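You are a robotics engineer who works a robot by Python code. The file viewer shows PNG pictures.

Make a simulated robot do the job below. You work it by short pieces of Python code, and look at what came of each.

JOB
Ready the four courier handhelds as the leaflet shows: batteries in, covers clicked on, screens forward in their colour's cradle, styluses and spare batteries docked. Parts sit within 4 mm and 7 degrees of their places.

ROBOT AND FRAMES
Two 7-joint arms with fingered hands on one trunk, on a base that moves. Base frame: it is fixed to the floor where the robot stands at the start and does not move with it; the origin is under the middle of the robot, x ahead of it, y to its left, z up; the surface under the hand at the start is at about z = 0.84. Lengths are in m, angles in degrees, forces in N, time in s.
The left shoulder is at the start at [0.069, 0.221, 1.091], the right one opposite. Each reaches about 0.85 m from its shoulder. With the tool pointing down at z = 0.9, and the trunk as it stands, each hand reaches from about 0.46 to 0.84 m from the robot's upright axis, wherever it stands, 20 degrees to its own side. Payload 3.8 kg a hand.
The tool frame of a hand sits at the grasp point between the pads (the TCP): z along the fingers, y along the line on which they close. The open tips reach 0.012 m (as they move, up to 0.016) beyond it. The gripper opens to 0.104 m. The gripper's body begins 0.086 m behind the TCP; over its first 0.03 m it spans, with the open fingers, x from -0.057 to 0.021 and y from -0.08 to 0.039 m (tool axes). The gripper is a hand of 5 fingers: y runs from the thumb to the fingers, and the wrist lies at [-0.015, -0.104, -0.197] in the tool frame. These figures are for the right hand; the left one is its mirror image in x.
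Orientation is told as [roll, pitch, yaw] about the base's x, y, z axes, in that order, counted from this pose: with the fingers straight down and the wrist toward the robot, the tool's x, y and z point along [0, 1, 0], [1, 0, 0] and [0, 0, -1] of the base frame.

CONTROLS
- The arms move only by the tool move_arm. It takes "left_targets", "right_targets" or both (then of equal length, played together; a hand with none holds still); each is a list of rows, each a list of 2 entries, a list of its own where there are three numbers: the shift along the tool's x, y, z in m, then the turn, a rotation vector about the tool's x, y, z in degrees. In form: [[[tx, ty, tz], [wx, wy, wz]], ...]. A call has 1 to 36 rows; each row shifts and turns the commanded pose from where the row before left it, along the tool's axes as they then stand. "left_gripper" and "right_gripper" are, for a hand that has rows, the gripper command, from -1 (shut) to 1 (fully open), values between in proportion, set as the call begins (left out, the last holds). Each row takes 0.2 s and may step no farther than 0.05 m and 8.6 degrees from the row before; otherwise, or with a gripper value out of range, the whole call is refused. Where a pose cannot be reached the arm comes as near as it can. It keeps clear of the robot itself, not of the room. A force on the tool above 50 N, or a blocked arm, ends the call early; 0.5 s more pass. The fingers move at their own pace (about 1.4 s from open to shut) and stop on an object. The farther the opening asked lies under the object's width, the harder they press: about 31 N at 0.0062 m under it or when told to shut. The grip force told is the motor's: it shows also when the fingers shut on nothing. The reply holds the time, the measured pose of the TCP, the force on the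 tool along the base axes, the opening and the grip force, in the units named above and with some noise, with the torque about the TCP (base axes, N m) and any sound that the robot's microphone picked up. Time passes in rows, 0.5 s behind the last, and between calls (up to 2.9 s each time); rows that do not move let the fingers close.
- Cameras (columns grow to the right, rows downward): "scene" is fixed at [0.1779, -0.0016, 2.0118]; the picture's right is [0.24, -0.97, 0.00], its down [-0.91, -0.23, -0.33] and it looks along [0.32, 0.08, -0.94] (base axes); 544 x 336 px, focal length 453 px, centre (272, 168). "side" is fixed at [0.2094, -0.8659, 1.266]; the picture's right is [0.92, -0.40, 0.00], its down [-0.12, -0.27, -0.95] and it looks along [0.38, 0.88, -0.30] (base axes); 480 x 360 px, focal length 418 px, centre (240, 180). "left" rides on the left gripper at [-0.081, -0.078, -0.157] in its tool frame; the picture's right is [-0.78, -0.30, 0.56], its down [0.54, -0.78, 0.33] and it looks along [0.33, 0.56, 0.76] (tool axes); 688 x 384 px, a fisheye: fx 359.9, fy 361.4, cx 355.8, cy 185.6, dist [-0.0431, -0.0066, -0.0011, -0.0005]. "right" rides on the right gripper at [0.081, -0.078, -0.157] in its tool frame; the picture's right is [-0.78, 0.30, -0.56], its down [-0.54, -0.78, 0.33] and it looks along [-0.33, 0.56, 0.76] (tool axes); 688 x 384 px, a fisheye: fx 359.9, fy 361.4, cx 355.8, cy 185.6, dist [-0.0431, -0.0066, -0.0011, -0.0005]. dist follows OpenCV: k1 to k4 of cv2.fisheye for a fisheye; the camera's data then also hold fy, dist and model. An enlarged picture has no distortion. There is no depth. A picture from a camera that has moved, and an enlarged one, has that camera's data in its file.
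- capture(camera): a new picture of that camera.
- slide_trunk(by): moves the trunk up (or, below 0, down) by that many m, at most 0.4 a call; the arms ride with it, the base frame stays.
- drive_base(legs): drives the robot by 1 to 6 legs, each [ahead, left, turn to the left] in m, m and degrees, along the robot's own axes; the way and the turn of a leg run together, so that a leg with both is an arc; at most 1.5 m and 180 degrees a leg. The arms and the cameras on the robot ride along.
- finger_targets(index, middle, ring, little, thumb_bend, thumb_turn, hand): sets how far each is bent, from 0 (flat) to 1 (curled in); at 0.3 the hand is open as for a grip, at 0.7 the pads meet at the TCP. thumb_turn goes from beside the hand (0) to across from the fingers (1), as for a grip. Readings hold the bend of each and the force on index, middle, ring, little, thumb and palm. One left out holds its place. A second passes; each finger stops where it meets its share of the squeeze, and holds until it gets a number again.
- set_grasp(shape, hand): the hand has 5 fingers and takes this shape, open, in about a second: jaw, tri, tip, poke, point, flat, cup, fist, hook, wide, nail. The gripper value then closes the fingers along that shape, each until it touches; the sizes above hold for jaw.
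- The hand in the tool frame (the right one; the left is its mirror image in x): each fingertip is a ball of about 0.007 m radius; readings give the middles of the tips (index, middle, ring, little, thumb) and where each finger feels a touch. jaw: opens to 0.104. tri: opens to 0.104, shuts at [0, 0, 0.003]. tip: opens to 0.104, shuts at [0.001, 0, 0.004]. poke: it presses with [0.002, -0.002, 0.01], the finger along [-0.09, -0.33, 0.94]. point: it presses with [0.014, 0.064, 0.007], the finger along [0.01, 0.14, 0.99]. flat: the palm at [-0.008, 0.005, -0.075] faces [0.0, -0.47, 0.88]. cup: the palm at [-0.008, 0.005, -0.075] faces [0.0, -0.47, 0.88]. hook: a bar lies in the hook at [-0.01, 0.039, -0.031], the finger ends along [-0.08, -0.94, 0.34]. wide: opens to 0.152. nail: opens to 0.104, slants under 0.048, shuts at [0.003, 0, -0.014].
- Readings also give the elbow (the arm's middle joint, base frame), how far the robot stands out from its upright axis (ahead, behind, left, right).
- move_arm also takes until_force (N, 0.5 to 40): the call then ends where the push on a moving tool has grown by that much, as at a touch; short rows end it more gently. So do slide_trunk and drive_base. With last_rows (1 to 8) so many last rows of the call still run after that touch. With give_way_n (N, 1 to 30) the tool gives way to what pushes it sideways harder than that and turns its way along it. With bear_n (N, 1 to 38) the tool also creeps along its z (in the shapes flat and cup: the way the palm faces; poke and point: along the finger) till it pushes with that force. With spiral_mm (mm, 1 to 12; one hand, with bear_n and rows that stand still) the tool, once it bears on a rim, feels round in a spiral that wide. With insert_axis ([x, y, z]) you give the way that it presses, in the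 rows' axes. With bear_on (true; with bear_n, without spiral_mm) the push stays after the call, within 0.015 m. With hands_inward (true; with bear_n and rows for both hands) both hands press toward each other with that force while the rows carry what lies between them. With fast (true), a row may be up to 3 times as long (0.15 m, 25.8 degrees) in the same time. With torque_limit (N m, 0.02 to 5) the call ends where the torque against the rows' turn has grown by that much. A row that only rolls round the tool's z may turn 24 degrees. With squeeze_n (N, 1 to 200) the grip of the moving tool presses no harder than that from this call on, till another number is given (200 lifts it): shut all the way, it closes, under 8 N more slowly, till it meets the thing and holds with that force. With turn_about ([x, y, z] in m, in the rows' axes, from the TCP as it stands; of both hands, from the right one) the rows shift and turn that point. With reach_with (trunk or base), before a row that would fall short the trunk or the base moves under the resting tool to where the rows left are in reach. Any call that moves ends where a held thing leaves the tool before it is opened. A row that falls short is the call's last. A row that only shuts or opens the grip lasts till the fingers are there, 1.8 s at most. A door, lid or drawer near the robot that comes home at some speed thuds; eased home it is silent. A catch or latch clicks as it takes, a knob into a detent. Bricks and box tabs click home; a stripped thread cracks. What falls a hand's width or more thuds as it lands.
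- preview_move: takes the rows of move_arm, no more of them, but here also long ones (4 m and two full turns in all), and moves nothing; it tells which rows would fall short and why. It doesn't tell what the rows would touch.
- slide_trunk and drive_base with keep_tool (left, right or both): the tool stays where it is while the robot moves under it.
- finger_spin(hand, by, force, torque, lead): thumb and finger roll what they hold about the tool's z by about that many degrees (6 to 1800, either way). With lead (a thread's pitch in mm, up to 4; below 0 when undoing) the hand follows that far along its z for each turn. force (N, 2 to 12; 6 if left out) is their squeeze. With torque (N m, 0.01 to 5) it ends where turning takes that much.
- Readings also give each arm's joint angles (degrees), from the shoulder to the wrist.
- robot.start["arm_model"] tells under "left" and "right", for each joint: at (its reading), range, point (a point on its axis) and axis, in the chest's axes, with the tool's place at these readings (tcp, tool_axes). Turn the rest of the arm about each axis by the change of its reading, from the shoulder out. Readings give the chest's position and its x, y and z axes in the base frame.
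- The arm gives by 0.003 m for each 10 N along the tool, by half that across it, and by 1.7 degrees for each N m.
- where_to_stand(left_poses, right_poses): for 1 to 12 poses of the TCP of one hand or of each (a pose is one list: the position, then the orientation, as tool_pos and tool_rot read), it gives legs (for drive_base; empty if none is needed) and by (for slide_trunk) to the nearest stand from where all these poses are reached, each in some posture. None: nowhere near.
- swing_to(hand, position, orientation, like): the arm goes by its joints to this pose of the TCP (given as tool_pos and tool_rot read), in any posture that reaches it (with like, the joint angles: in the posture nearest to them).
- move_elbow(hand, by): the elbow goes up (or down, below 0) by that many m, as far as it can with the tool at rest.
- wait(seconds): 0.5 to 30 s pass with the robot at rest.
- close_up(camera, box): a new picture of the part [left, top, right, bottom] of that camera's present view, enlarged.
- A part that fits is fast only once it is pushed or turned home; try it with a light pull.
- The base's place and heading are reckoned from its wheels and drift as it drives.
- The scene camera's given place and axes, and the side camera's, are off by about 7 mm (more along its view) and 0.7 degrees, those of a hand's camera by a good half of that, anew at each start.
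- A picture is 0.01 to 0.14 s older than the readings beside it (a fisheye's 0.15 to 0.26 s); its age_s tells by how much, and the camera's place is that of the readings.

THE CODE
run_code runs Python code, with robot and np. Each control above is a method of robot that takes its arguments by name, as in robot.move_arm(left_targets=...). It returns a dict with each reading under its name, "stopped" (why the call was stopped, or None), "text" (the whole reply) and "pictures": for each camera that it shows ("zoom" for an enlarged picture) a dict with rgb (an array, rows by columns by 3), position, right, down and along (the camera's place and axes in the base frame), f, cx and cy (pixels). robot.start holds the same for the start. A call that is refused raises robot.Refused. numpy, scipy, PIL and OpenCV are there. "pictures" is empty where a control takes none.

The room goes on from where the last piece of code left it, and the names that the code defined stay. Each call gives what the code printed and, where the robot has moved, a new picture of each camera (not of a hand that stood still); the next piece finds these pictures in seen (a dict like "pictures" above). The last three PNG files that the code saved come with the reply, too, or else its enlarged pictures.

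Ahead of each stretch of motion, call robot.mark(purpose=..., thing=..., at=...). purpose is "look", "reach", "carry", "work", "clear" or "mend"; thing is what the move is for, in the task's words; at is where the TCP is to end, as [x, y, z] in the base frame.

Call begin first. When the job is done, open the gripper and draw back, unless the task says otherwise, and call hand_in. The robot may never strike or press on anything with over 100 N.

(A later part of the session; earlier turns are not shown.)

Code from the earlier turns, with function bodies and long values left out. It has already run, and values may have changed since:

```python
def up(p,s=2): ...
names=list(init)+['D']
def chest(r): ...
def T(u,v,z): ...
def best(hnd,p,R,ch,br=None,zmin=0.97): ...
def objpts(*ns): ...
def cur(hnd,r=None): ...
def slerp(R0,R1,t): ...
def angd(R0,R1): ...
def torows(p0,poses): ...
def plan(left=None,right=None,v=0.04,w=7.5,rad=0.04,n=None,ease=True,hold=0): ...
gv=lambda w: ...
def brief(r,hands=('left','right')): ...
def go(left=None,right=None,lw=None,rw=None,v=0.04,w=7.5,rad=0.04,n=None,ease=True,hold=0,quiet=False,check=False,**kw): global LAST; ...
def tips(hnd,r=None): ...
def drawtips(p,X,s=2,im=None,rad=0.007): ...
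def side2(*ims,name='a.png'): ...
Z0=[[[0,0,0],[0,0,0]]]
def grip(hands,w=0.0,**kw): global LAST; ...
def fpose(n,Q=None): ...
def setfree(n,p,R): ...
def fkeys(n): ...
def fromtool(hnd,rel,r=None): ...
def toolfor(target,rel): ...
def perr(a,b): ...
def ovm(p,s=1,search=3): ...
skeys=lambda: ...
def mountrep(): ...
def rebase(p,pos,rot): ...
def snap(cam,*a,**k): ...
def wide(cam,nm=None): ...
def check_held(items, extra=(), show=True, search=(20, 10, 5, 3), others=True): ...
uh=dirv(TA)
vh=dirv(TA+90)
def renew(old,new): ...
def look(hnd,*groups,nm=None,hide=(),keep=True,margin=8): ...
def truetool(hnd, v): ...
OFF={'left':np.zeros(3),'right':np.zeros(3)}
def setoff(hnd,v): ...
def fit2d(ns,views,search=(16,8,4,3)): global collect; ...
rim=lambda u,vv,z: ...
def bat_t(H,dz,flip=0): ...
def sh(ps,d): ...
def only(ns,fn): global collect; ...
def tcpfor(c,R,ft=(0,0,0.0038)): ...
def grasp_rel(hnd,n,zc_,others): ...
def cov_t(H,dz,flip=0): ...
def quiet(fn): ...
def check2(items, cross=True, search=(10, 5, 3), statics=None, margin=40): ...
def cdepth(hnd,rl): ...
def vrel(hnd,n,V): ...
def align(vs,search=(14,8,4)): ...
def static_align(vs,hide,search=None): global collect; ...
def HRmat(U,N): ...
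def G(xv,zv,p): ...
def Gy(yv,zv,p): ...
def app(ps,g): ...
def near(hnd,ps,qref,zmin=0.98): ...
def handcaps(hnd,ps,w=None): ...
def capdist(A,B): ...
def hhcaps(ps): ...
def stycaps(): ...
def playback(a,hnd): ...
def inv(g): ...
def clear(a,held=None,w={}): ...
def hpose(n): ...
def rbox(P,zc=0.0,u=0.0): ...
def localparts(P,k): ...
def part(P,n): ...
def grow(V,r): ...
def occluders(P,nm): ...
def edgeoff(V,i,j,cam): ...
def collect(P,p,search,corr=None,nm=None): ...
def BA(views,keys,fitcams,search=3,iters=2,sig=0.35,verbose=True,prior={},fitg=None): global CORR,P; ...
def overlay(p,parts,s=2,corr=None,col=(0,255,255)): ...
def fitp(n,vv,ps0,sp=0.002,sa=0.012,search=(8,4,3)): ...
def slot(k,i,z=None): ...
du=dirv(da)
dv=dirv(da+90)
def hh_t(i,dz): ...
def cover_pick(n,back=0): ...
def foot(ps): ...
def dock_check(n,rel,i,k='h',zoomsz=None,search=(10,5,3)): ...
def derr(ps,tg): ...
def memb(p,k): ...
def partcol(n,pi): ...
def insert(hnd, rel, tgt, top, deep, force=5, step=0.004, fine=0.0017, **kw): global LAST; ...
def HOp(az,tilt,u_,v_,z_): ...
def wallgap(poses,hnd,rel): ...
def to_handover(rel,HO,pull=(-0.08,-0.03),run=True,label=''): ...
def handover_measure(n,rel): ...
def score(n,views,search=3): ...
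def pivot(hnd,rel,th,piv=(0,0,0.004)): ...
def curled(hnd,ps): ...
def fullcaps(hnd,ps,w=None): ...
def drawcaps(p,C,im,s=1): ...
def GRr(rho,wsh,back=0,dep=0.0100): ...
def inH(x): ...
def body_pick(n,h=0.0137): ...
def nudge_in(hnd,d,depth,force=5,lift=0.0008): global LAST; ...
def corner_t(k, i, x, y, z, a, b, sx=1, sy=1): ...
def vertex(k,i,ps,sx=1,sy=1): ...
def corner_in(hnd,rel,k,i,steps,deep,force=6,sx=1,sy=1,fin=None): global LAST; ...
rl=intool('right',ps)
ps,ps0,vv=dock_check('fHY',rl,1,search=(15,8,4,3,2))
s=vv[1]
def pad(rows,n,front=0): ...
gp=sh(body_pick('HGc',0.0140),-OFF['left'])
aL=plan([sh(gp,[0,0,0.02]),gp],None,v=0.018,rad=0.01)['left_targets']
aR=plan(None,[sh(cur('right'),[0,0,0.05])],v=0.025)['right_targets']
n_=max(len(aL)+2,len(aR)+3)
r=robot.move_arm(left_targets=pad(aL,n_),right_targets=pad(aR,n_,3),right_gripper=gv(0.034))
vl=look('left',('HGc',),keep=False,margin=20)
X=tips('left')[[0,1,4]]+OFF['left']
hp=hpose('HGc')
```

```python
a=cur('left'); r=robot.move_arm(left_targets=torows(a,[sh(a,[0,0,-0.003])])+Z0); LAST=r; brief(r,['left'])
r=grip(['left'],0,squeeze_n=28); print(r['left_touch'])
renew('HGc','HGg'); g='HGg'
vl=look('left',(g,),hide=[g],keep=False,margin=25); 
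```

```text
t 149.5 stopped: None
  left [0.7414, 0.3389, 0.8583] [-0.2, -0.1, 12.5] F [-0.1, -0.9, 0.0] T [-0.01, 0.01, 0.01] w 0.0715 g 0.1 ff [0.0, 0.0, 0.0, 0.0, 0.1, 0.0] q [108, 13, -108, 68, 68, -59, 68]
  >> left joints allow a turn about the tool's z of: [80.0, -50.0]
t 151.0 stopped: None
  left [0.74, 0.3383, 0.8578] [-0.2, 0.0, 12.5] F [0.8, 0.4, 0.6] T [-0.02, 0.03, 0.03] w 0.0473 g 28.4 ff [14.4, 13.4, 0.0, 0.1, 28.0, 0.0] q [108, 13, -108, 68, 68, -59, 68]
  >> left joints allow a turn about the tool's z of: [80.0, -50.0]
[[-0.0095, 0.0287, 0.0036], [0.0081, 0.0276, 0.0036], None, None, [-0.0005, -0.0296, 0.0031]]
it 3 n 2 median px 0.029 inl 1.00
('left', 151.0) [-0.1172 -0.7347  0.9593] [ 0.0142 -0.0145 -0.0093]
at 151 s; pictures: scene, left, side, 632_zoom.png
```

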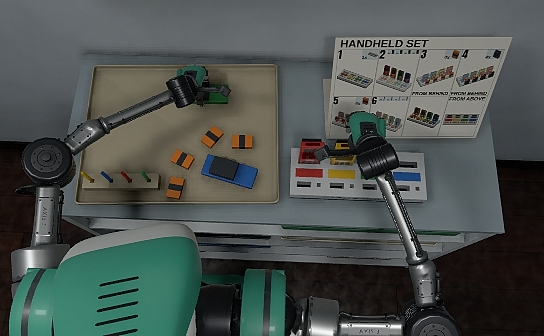

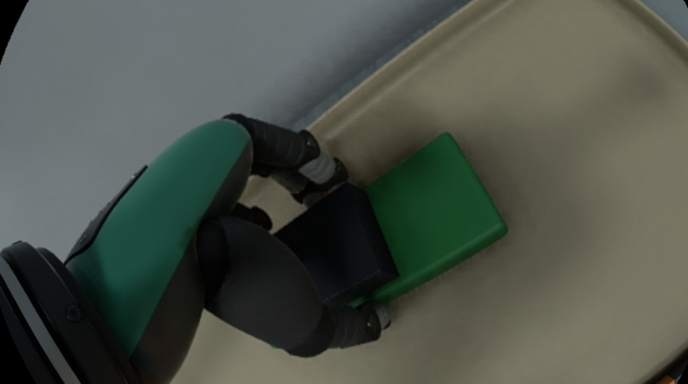

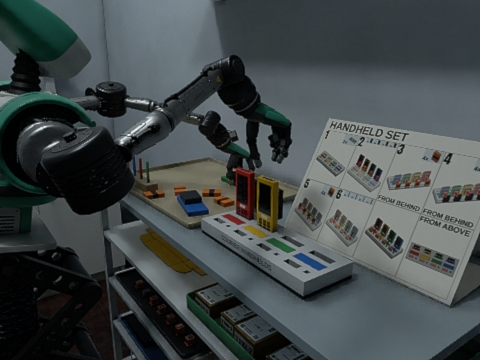

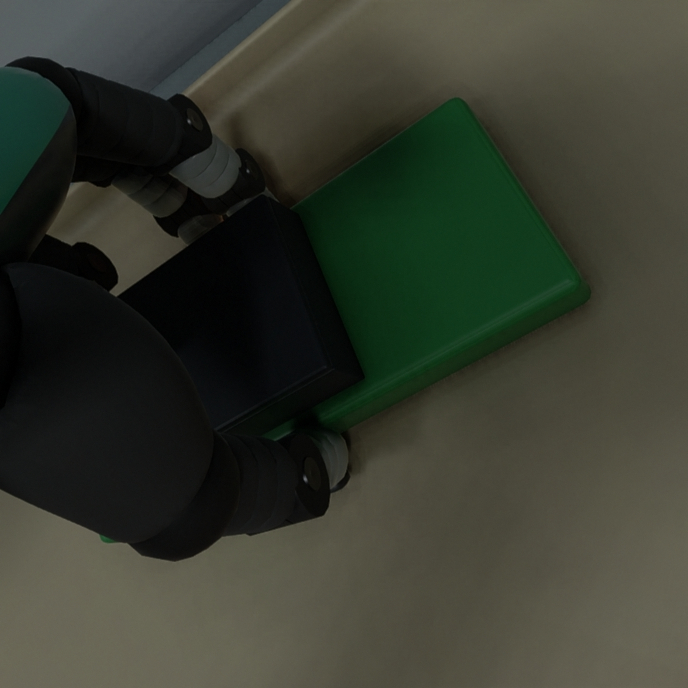

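```python
vl=look('left',(g,),keep=False,margin=25); setoff('left',vl[0]); ovm(vl[0]).save('a.png')
tp,tR=truetool('left',vl[0]); hp=hpose(g); relG=(tR.T@(hp[0]-tp),tR.T@hp[1]); print(relG); names.remove(g)
ch=chest(LAST)
for HOa in [(98,25,0.62,0.09,1.0),(98,35,0.63,0.09,1.0),(95,40,0.65,0.10,1.0),(90,45,0.68,0.12,1.0),(90,55,0.70,0.12,1.0),(80,25,0.62,0.09,1.0),(80,35,0.64,0.09,1.0)]:
    HO=HOp(*HOa); tl=toolfor(HO,relG); tr=app(HO,GRr(0,0))
    ml,ql=best('left',*tl,ch,br=-1); mr,qr=best('right',*tr,ch,br=-1)
    print(HOa,'turn L %.0f R %.0f'%(angd(cur('left')[1],tl[1]),angd(cur('right')[1],tr[1])),round(ml),None if ql is None else ql.round(),round(mr),None if qr is None else qr.round())
```

```text
it 3 n 204 median px 0.312 inl 0.93
('left', 151.0) [-1.3066 -0.966   0.0549] [ 0.0579  0.2423 -0.2433]
left offset mm [ 1.1 -0.   0.5] deg [-0.33 -0.07  0.07]
(array([-0.0009,  0.0002,  0.0047]), array([[ 1.    , -0.0006, -0.0094],
       [-0.0006, -1.    , -0.0001],
       [-0.0094,  0.0001, -1.    ]]))
(98, 25, 0.62, 0.09, 1.0) turn L 169 R 103 10 [ 128.   27. -137.   87. -152.  -68.  131.] 30 [ 137.   52. -103.  114.  123.  -55.  -51.]
(98, 35, 0.63, 0.09, 1.0) turn L 162 R 104 12 [ 91.  38. -81.  87. 152. -65. 158.] 22 [ 144.   55. -111.  122.  115.  -45.  -49.]
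(95, 40, 0.65, 0.1, 1.0) turn L 157 R 103 15 [ 90.  35. -77.  81. 146. -72. 157.] 20 [ 147.   54. -116.  124.  107.  -37.  -42.]
(90, 45, 0.68, 0.12, 1.0) turn L 150 R 100 20 [ 93.  31. -77.  69. 144. -82. 151.] 20 [ 146.   49. -118.  124.   90.  -30.  -26.]
(90, 55, 0.7, 0.12, 1.0) turn L 143 R 103 26 [ 92.  30. -73.  67. 135. -81. 146.] 16 [ 153.   46. -130.  128.   57.  -20.    1.]
(80, 25, 0.62, 0.09, 1.0) turn L 157 R 85 7 [ 95.  25. -82.  67. 154. -91. 165.] 23 [ 145.   55. -112.  121.  113.  -44.  -28.]
(80, 35, 0.64, 0.09, 1.0) turn L 150 R 88 13 [ 97.  24. -81.  65. 148. -90. 159.] 17 [ 152.   56. -121.  127.  101.  -34.  -23.]
at 151 s; pictures: a.png
```

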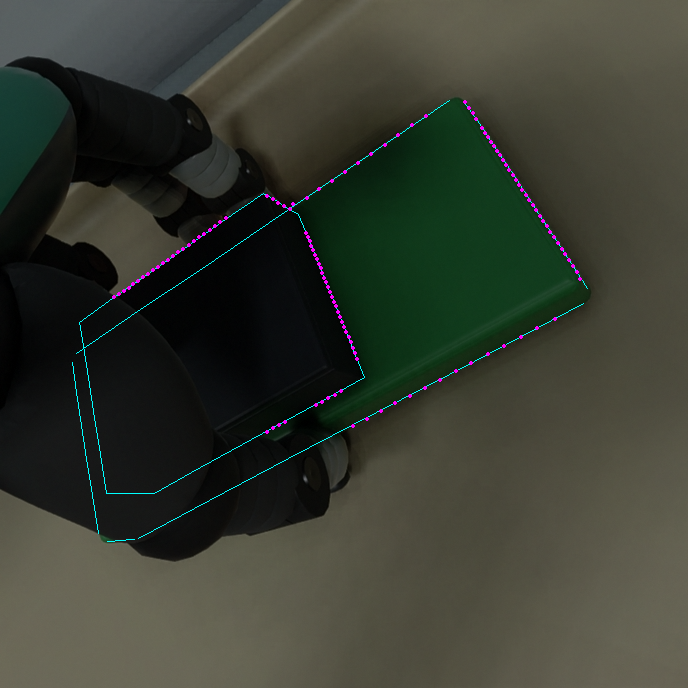

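```python
def ho_paths(rel,HO,pull=(-0.08,-0.03),up_=0.04):
    p0,R0_=cur('left'); pr_,Rr=cur('right'); tl=toolfor(HO,rel); tr=app(HO,GRr(0,0)); pre=(tr[0]+0.04*HO[1][:,0],tr[1])
    WL=[(p0+[0,0,0.06],R0_),(p0+[0,0,0.12]+pull[0]*uh+pull[1]*vh,slerp(R0_,tl[1],0.1)),tl]
    WR=[(pr_+[0,0,up_]-0.02*du,Rr),(pre[0]+[0,0,0.02]-0.08*vh,slerp(Rr,pre[1],0.7)),pre]
    a=plan(WL,WR,rad=0.03,w=6.8,hold=3); clear(a,('left',rel)); L=playback(a,'left')
    print('wall %.3f'%wallgap(L,'left',rel),'wrist z',[round(float((p+R@[0.015,-0.104,-0.197])[2]),2) for p,R in L][::2])
    dk=sum([hhcaps(fpose(x)) for x in names if x.startswith('fH')],[]); print('docked',[round(1000*capdist(fullcaps('right',x,0.034),dk)) for x in playback(a,'right')][:16])
    print(robot.preview_move(**{k:x[:36] for k,x in a.items()})['text'].split('\n')[0]); return WL,WR,tl
HO=HOp(98,27,0.62,0.095,1.0)
WL,WR,tl=ho_paths(relG,HO)
```

```text
rows 31 hands [275, 276, 271, 240, 211, 198, 192, 190, 192, 197, 202, 190, 178, 167, 157, 148, 138, 125, 108, 92, 78, 64, 53, 42, 33, 27, 25, 26, 26, 26, 26, 26] 
 styluses min 79 lowest [0.844, 0.863, 0.902, 0.926, 0.945, 0.951, 0.953, 0.953, 0.953, 0.952, 0.951, 0.95, 0.949, 0.949, 0.948, 0.945, 0.943, 0.94, 0.938, 0.935, 0.933, 0.931, 0.929, 0.928, 0.926, 0.925, 0.925, 0.925, 0.921, 0.921, 0.921, 0.921]
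wall 0.070 wrist z [1.05, 1.11, 1.17, 1.2, 1.2, 1.2, 1.2, 1.18, 1.17, 1.15, 1.13, 1.1, 1.08, 1.06, 1.05, 1.05]
docked [34, 43, 62, 71, 75, 76, 78, 80, 82, 84, 89, 90, 94, 98, 104, 111]
every row is in reach
at 151 s; pictures: scene, side
```

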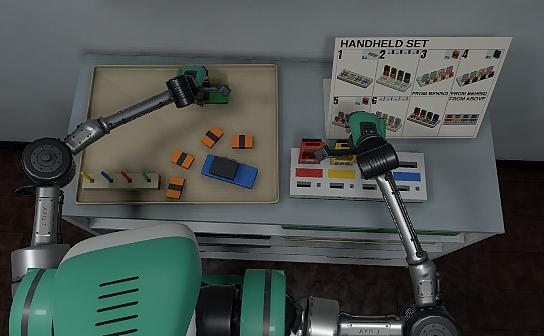

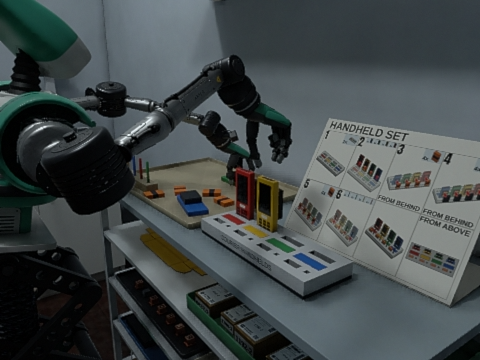

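```python
robot.mark(purpose='carry',thing='green handheld, upright to the right hand',at=tl[0].tolist())
r=go(WL,WR,rad=0.03,w=6.8,hold=3); print(r['left_touch'])
psG=handover_measure('fHG',relG)
```

```text
t 157.4 stopped: None
  left [0.5767, 0.2484, 1.0002] [93.2, 26.8, -157.1] F [-0.1, -1.0, -2.7] T [0.04, 0.0, 0.0] w 0.0455 g 28.6 ff [14.1, 14.7, 0.0, 0.0, 27.8, 0.0] q [86, 39, -76, 88, 152, -68, 166]
  right [0.53, 0.2315, 1.0921] [-26.7, 3.5, 111.6] F [0.0, -0.8, 0.7] T [0.0, 0.0, 0.0] w 0.0353 g 0.1 ff [0.1, 0.0, 0.1, 0.0, 0.1, 0.1] q [99, 46, -53, 116, 101, -81, -38]
  >> left joints allow a turn about the tool's z of: [180.0, -10.0] / right joints allow a turn about the tool's z of: [200.0, -150.0]
[[-0.009, 0.0289, 0.004], [0.008, 0.029, 0.0041], None, None, [-0.0004, -0.029, 0.003]]
it 3 n 529 median px 0.259 inl 0.84
('right', 157.4) [ 1.5948  0.7793 -0.1859] [-0.0939  0.035  -0.1415]
right offset mm [1.4 0.2 1.6] deg [-0.05 -0.16  0.  ]
it 3 n 130 median px 0.154 inl 0.89
(array([ 2.3289, -1.1611,  1.9584]), array([-0.3766, -0.0641,  0.2154]))
at 157 s; pictures: scene, right, left, side, a.png, b.png
```

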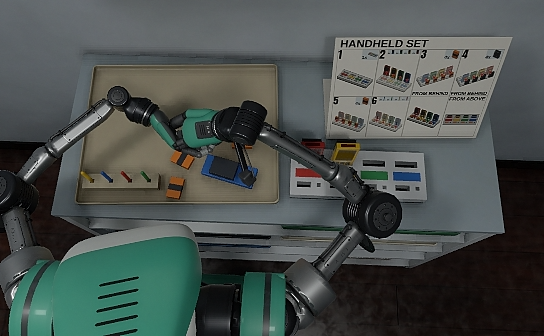

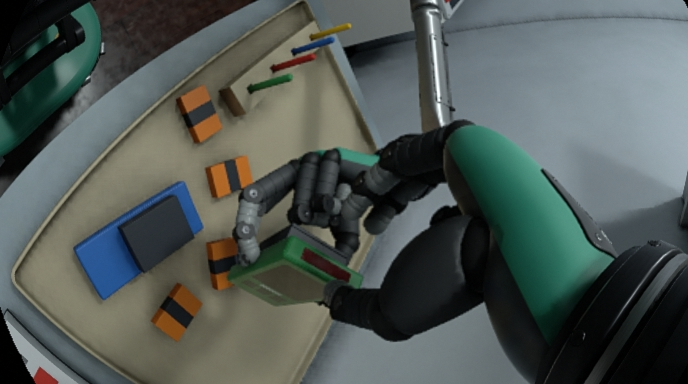

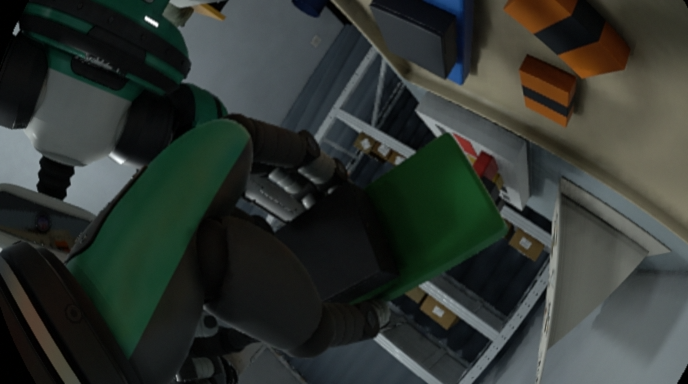

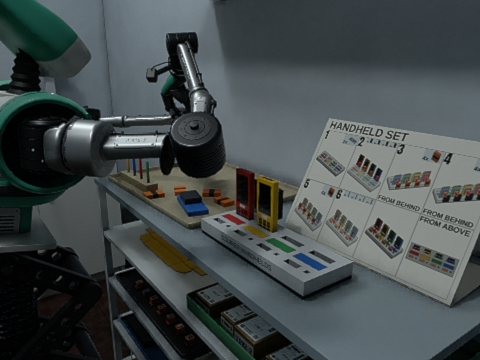

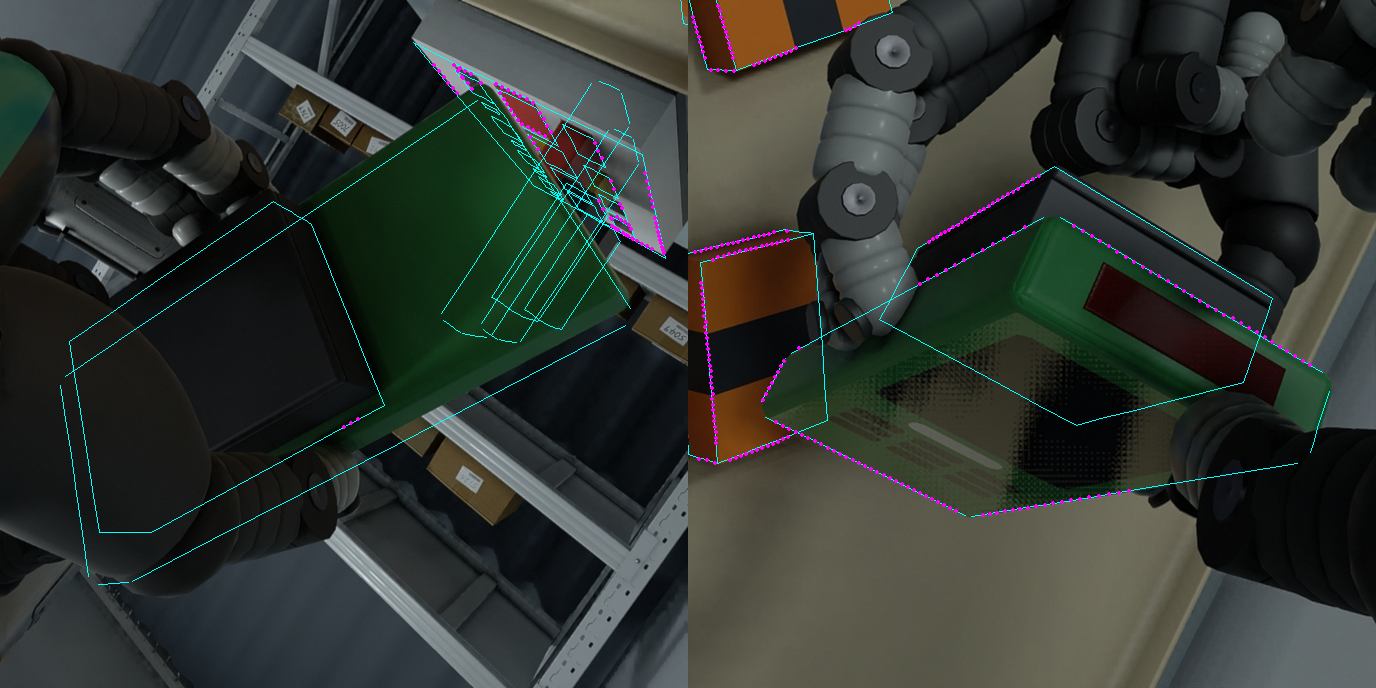

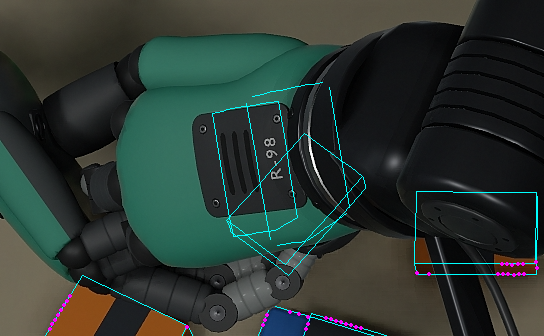

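```python
def take_top(ps,label,run=True):
    tr=sh(app(ps,GRr(0,0.0,0,0.0110)),-OFF['right']); U=ps[1][:,0]
    c=capdist(fullcaps('right',sh(tr,OFF['right']),0.028),fullcaps('left',sh(cur('left'),ps[0]-fromtool('left',relG)[0]),0.046)); print('clearance %.1f'%(1000*c))
    if c<0.002 or not run: return
    robot.mark(purpose='reach',thing='%s handheld, top end'%label,at=tr[0].tolist())
    r=go(None,[sh(tr,0.02*U),tr],rw=0.030,rad=0.01,v=0.018,hold=1)
    print((((tips('right')+OFF['right']-ps[0])@ps[1])[[0,1,4]]*1000).round(1))
    r=grip(['right'],0,squeeze_n=28); print(r['right_touch']); brief(r,['left'])
take_top(psG,'green')
```

```text
clearance 18.4
t 158.8 stopped: None
  right [0.5503, 0.2364, 1.0595] [-26.7, 3.5, 111.6] F [-0.2, -0.2, 0.9] T [-0.03, 0.03, 0.03] w 0.0307 g 0.1 ff [0.0, 0.0, 0.0, 0.0, 0.0, 0.0] q [94, 47, -55, 115, 98, -78, -41]
  >> right joints allow a turn about the tool's z of: [180.0, -150.0]
[[ 61.9  -7.1  23. ]
 [ 63.3   9.8  23.6]
 [ 63.7  -0.1 -22.1]]
t 160.3 stopped: None
  right [0.5506, 0.2368, 1.0598] [-26.8, 3.5, 111.6] F [1.6, 0.4, 0.2] T [0.03, 0.0, -0.07] w 0.0078 g 27.9 ff [12.3, 14.4, 0.0, 0.0, 26.7, 0.0] q [94, 47, -55, 115, 98, -78, -41]
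  >> right joints allow a turn about the tool's z of: [180.0, -150.0]
[[0.0105, 0.0079, 0.0031], [-0.0044, 0.0072, 0.0029], None, None, [0.0006, -0.0078, 0.0029]]
t 160.3 stopped: None
  left [0.5767, 0.2484, 1.0001] [93.3, 26.8, -157.1] F [-1.3, 0.2, -2.7] T [-0.04, -0.05, 0.04] w 0.0455 g 28.1 ff [14.2, 15.3, 0.0, 0.0, 27.3, 0.1] q [86, 39, -76, 88, 152, -68, 166]
  >> right joints allow a turn about the tool's z of: [180.0, -150.0]
at 160 s; pictures: scene, right, side
```

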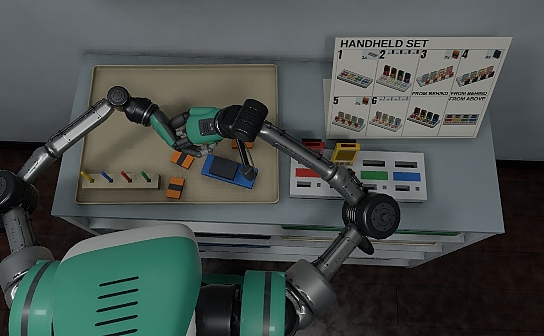

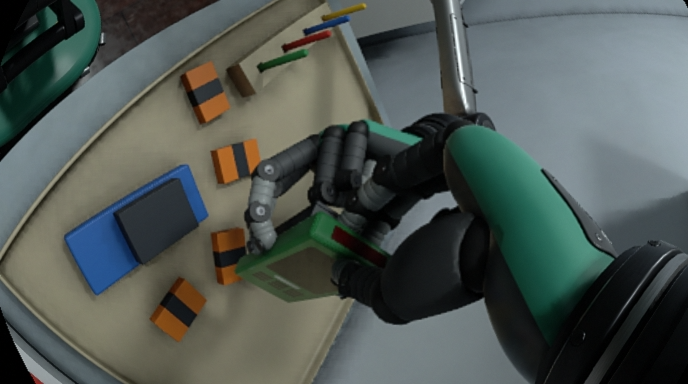

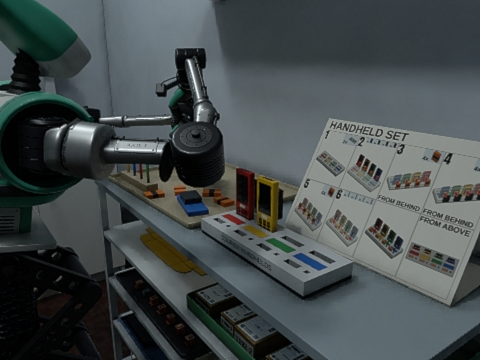

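```python
def after_handover(n,ps_):
    global LAST
    nm=names+[n]; setfree(n,*ps_)
    vr=look('right',('B7','B8'),hide=[n],nm=nm,keep=False); setoff('right',vr[0])
    vv=[snap('right',objpts(n),nm=nm,margin=15),snap('side',objpts(n),nm=nm,margin=10)]
    ps=fitp(n,vv,ps_,sp=0.003,sa=0.03,search=(20,10,5,3)); print(perr(ps,ps_))
    side2(ovm(vv[0]),ovm(vv[1],2)); tp,tR=truetool('right',vr[0]); return ps,(tR.T@(ps[0]-tp),tR.T@ps[1])
robot.mark(purpose='clear',thing='green handheld, left hand lets go',at=cur('left')[0].tolist())
r=grip(['left'],0.074)
ps,relR=after_handover('fHG',psG)
def dock_paths(ps,rel,i,left_end):
    pl,Rl=cur('left'); pr_,Rr=cur('right'); Nn=ps[1][:,2]
    hov=toolfor(corner_t('h',i,4,5,5,12,4),rel)
    WL=[(pl-0.04*Rl[:,2],Rl)]+left_end
    WR=[(pr_-0.04*Nn,Rr),(T(0.50,-0.06,hov[0][2]+0.035),slerp(Rr,hov[1],0.7)),sh(hov,-0.055*du+[0,0,0.03]+0.02*dv),sh(hov,[0,0,0.016]),hov]
    a=plan(WL,WR,rad=0.025,w=6.8,hold=3); clear(a,('right',rel),{'left':0.074})
    L=playback(a,'right'); dk=sum([hhcaps(fpose(x)) for x in names if x.startswith('fH')],[])
    print('docked',[round(1000*capdist(fullcaps('right',x,0.01)+hhcaps(app(x,rel)),dk)) for x in L])
    print('foot z',[round(float(foot(app(x,rel))[2]),3) for x in L][::2])
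    print(robot.preview_move(**{k:x[:36] for k,x in a.items()})['text'].split('\n')[0]); return WL,WR,hov
gp=body_pick('HBc'); Rl=cur('left')[1]
WL,WR,hov=dock_paths(ps,relR,2,[(gp[0]+[0,0,0.16]+0.04*uh+0.07*vh,slerp(Rl,gp[1],0.8)),sh(gp,[0,0,0.07]),sh(gp,[0,0,0.045])])
```

```text
t 161.8 stopped: None
  left [0.5769, 0.2486, 1.0007] [93.2, 26.8, -157.1] F [0.0, 0.3, 0.6] T [0.0, -0.04, 0.01] w 0.0765 g 0.1 ff [0.1, 0.0, 0.1, 0.0, 0.0, 0.0] q [86, 39, -76, 88, 152, -68, 166]
  >> left joints allow a turn about the tool's z of: [180.0, -10.0]
it 3 n 492 median px 0.226 inl 0.80
('right', 161.8) [-1.0204  1.6378  0.7001] [-0.1263  0.12   -0.0483]
right offset mm [ 1.9 -0.9 -0.9] deg [ 0.05 -0.16 -0.08]
it 3 n 127 median px 0.162 inl 0.91
(array([-5.2601, -2.8103, -3.7944]), array([-1.0204,  3.8244, -1.1021]))
rows 32 hands [-2, 9, 44, 59, 69, 78, 85, 92, 98, 102, 106, 110, 115, 121, 128, 137, 147, 164, 189, 216, 232, 239, 248, 246, 233, 225, 216, 206, 208, 209, 209, 209, 209] 
 styluses min 61 lowest [0.922, 0.921, 0.925, 0.924, 0.924, 0.924, 0.923, 0.923, 0.923, 0.922, 0.922, 0.922, 0.922, 0.922, 0.922, 0.922, 0.922, 0.922, 0.922, 0.922, 0.922, 0.921, 0.921, 0.92, 0.919, 0.918, 0.914, 0.908, 0.897, 0.888, 0.888, 0.888, 0.888]
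docked [191, 180, 161, 150, 144, 139, 129, 119, 109, 100, 91, 82, 73, 66, 60, 55, 50, 43, 32, 31, 31, 35, 31, 32, 33, 34, 31, 22, 25, 26, 26, 26, 26]
foot z [0.932, 0.933, 0.933, 0.931, 0.93, 0.929, 0.928, 0.927, 0.926, 0.925, 0.923, 0.922, 0.921, 0.916, 0.9, 0.89, 0.89]
right hand would fall short: row 15, 16 (row 15: joint 4 at its end (1 is at the shoulder); short by 0.006 m and 2.0 degrees; another posture of the arm reaches the last pose; with reach_with the robot looks for a place from which the rows are in reach)
at 162 s; pictures: scene, left, side, a.png
```

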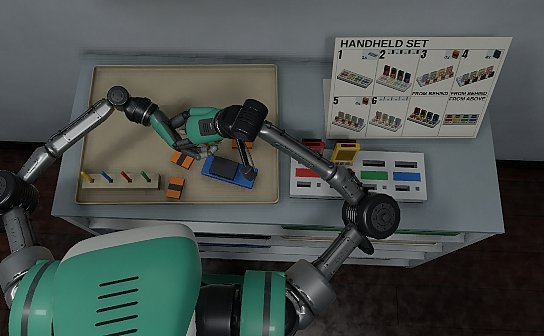

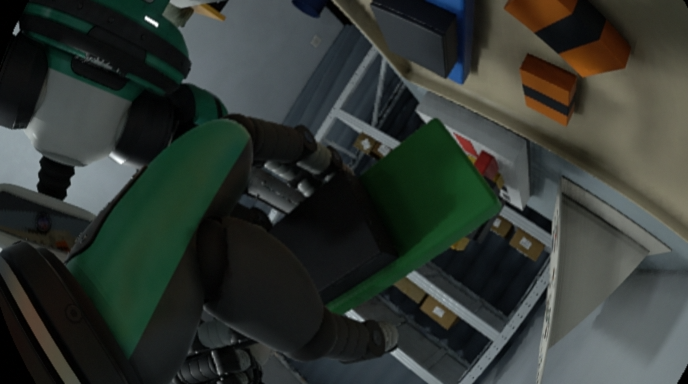

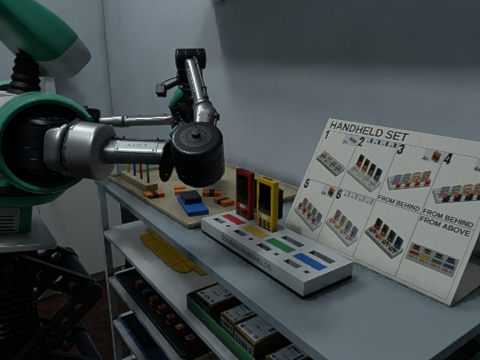

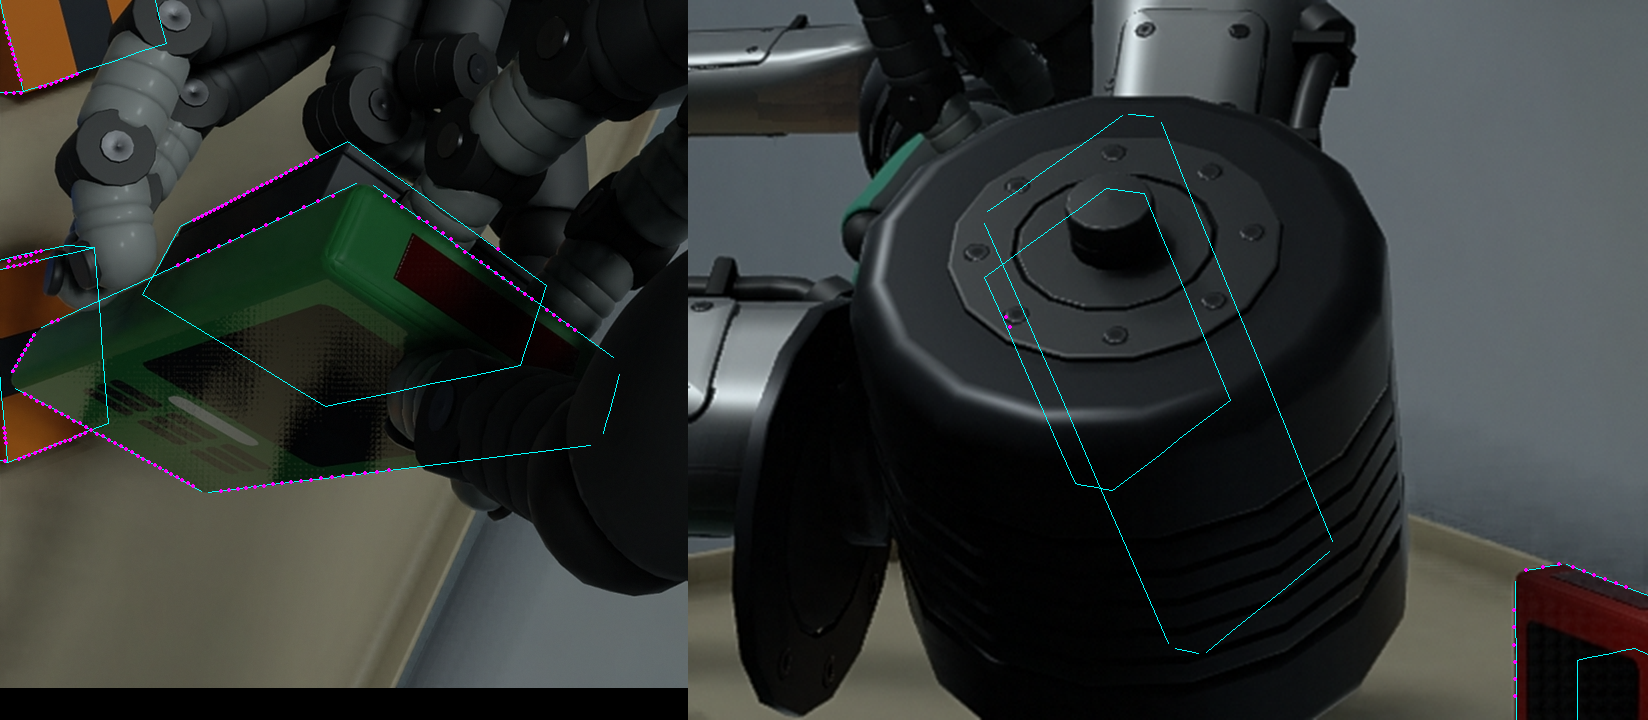

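```python
def dock_paths(ps,rel,i,left_end,a_=12,b_=4):
    pl,Rl=cur('left'); pr_,Rr=cur('right'); Nn=ps[1][:,2]
    hov=toolfor(corner_t('h',i,4,5,6,a_,b_),rel); upr=toolfor(hh_t(i,0.03),rel)
    WL=[(pl-0.04*Rl[:,2],Rl)]+left_end
    WR=[(pr_-0.04*Nn,Rr),(T(0.52,-0.06,hov[0][2]+0.035),slerp(Rr,upr[1],0.72)),sh(upr,-0.058*du+0.03*dv),sh(hov,[0,0,0.016]),hov]
    a=plan(WL,WR,rad=0.025,w=6.8,hold=3); clear(a,('right',rel),{'left':0.074})
    L=playback(a,'right'); dk=sum([hhcaps(fpose(x)) for x in names if x.startswith('fH')],[])
    print('docked',[round(1000*capdist(fullcaps('right',x,0.01)+hhcaps(app(x,rel)),dk)) for x in L])
    print('foot z',[round(float(foot(app(x,rel))[2]),3) for x in L][::2])
    print(robot.preview_move(**{k:x[:36] for k,x in a.items()})['text'].split('\n')[0]); return WL,WR,hov
WL,WR,hov=dock_paths(ps,relR,2,[(gp[0]+[0,0,0.16]+0.04*uh+0.07*vh,slerp(Rl,gp[1],0.8)),sh(gp,[0,0,0.07]),sh(gp,[0,0,0.045])])
print(best('left',*gp,ch,br=-1), best('right',*hov,ch,br=-1))
```

```text
rows 32 hands [-2, 9, 44, 60, 71, 78, 84, 87, 91, 93, 96, 100, 104, 109, 115, 123, 133, 147, 170, 194, 199, 207, 205, 195, 186, 184, 192, 199, 208, 210, 210, 210, 210] 
 styluses min 61 lowest [0.922, 0.921, 0.924, 0.924, 0.924, 0.923, 0.923, 0.922, 0.922, 0.922, 0.922, 0.921, 0.921, 0.921, 0.921, 0.921, 0.921, 0.92, 0.919, 0.918, 0.917, 0.916, 0.915, 0.913, 0.912, 0.911, 0.908, 0.905, 0.898, 0.889, 0.889, 0.889, 0.889]
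docked [191, 180, 161, 151, 145, 138, 127, 117, 105, 94, 84, 74, 65, 57, 51, 46, 42, 38, 30, 23, 24, 26, 23, 24, 25, 24, 22, 21, 24, 26, 26, 26, 26]
foot z [0.932, 0.933, 0.932, 0.931, 0.929, 0.928, 0.926, 0.925, 0.924, 0.922, 0.919, 0.916, 0.913, 0.909, 0.901, 0.891, 0.891]
every row is in reach
(np.float64(30.34433953042833), array([ 96.9557,  18.0812, -92.5516, 113.6557,  47.5402, -82.9451,  83.7351])) (np.float64(27.993880942422635), array([ 71.0914, 117.4314, -51.8562, 116.0061, 103.596 , -44.0843,   3.8853]))
at 162 s; pictures: scene, side
```

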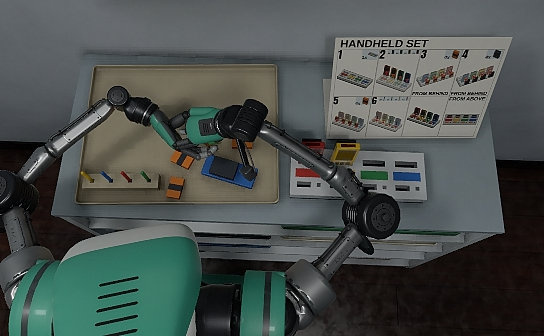

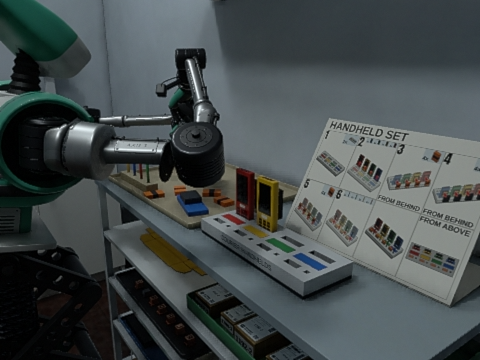

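```python
robot.mark(purpose='carry',thing='green handheld to the green cradle',at=hov[0].tolist())
r=go(WL,WR,rad=0.025,w=6.8,hold=3)
ps,ps0,vv=dock_check('fHG',relR,2,search=(25,12,6,3,2))
vertex('h',2,fromtool('right',relR)); vertex('h',2,ps0); vertex('h',2,ps)
```

```text
t 168.8 stopped: None
  left [0.5319, 0.2027, 0.9036] [0.0, 0.2, -3.3] F [-0.4, 0.0, -0.2] T [-0.02, -0.02, -0.01] w 0.0762 g 0.0 ff [0.0, 0.0, 0.0, 0.0, 0.0, 0.0] q [110, 18, -96, 114, 59, -79, 86]
  right [0.6104, -0.186, 1.0281] [-0.5, -12.6, 12.0] F [0.2, 0.2, -2.1] T [-0.05, 0.03, 0.0] w 0.0065 g 27.9 ff [11.2, 15.2, 0.0, 0.0, 26.6, 0.0] q [93, 113, -66, 116, 95, -53, 6]
  >> left joints allow a turn about the tool's z of: [220.0, -120.0] / right joints allow a turn about the tool's z of: [90.0, -110.0]
right offset mm [ 1.9 -1.1 -1.7] deg [-0.22  0.15  0.  ]
it 4 n 114 median px 0.132 inl 0.77
vertex x,y,z [1.67 2.91 9.25] a,b,yaw [12.38  3.68  0.03]
vertex x,y,z [2.83 1.07 7.5 ] a,b,yaw [12.19  3.49  0.05]
vertex x,y,z [-8.96 -4.09  7.41] a,b,yaw [ 9.22  2.77 -6.12]
at 169 s; pictures: scene, right, left, side, a.png, b.png
```

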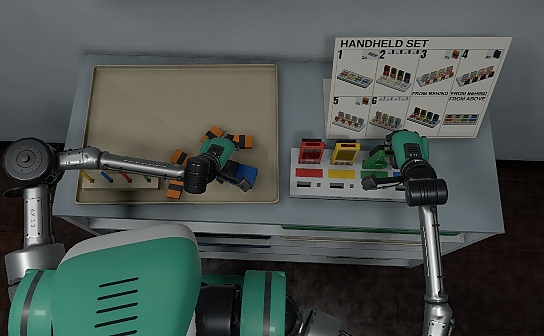

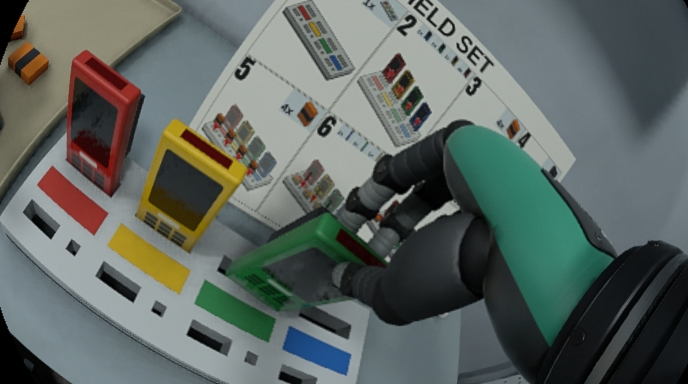

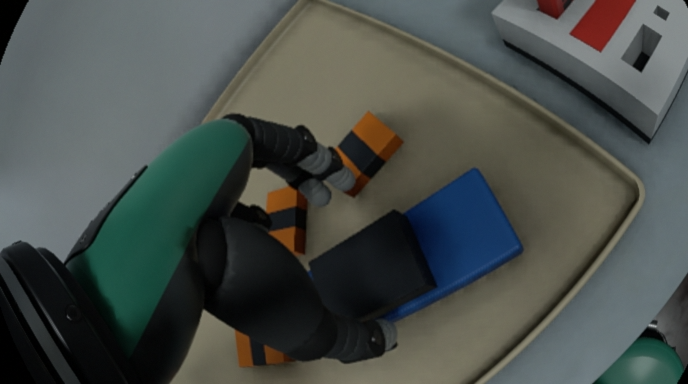

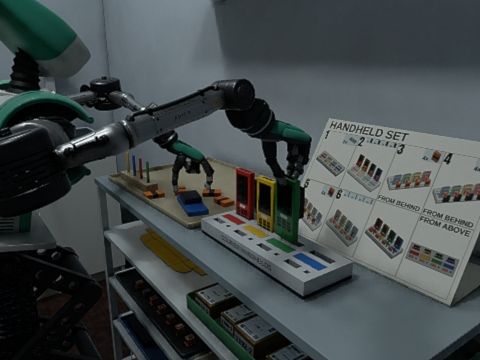

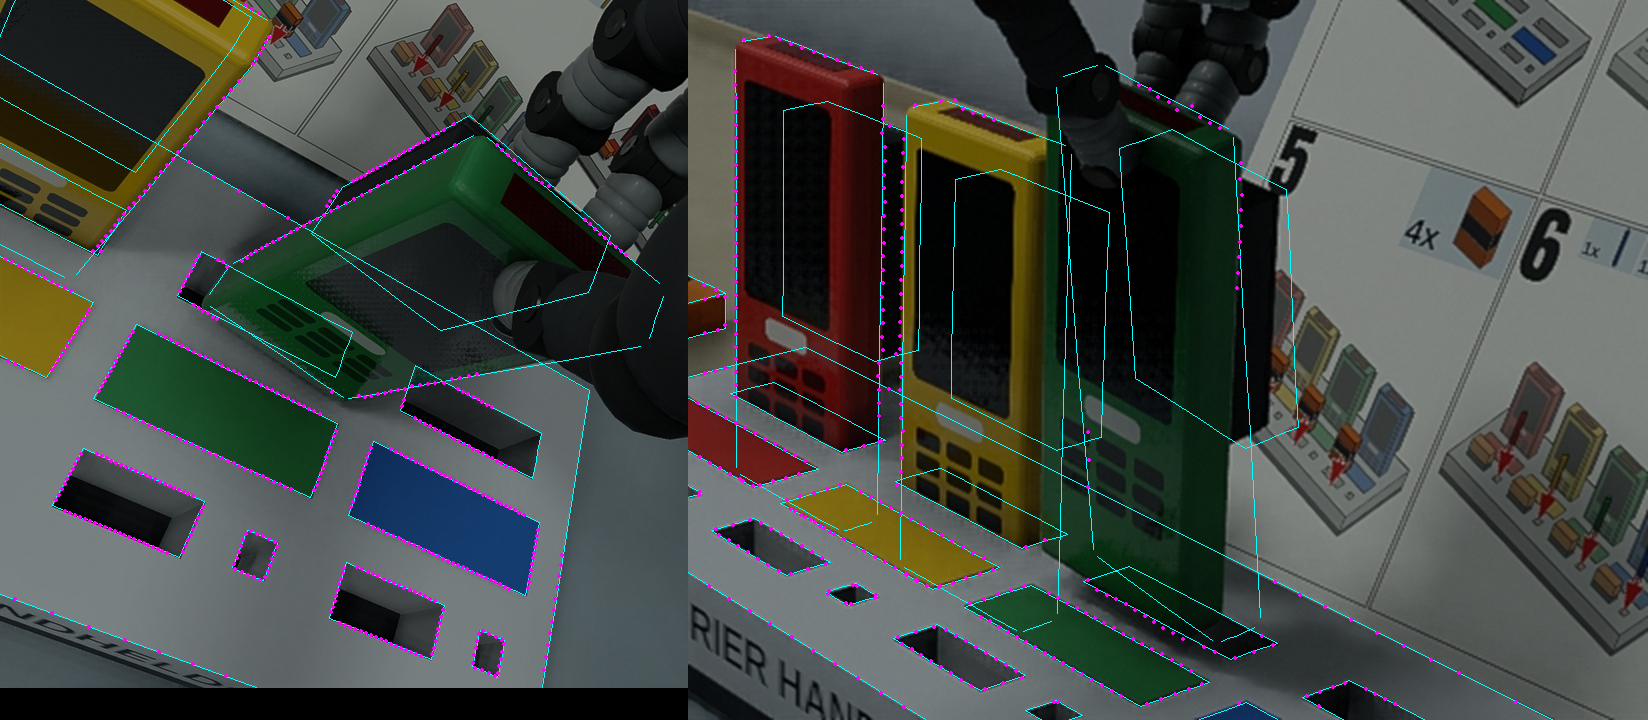

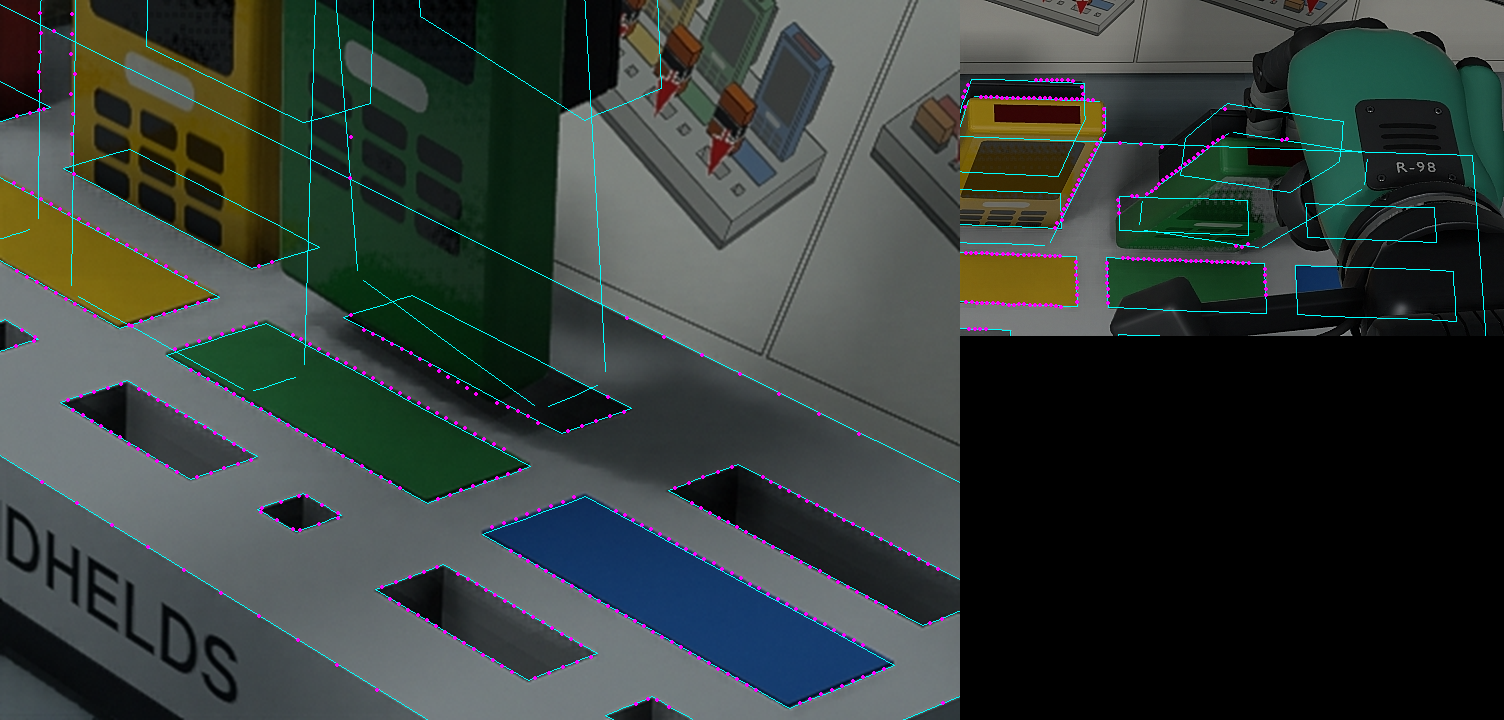

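```python
print(LAST['right_touch'],LAST['right_fingertips'],[ (v.get('age_s')) for v in vv])
side2(up(vv[0],1),up(vv[1],2),name='c.png'); up(vv[3],2).save('b.png')
```

```text
[[0.0099, 0.0055, 0.0033], [-0.0044, 0.0066, 0.0032], None, None, [-0.0004, -0.0091, 0.0043]] [[0.0099, 0.0099, 0.003], [-0.0053, 0.0111, 0.002], [-0.0248, -0.0043, -0.0651], [-0.0371, -0.0062, -0.0707], [-0.0005, -0.0139, 0.004]] [0.257, 0.063, 0.063, 0.082]
at 169 s; pictures: c.png, b.png
```

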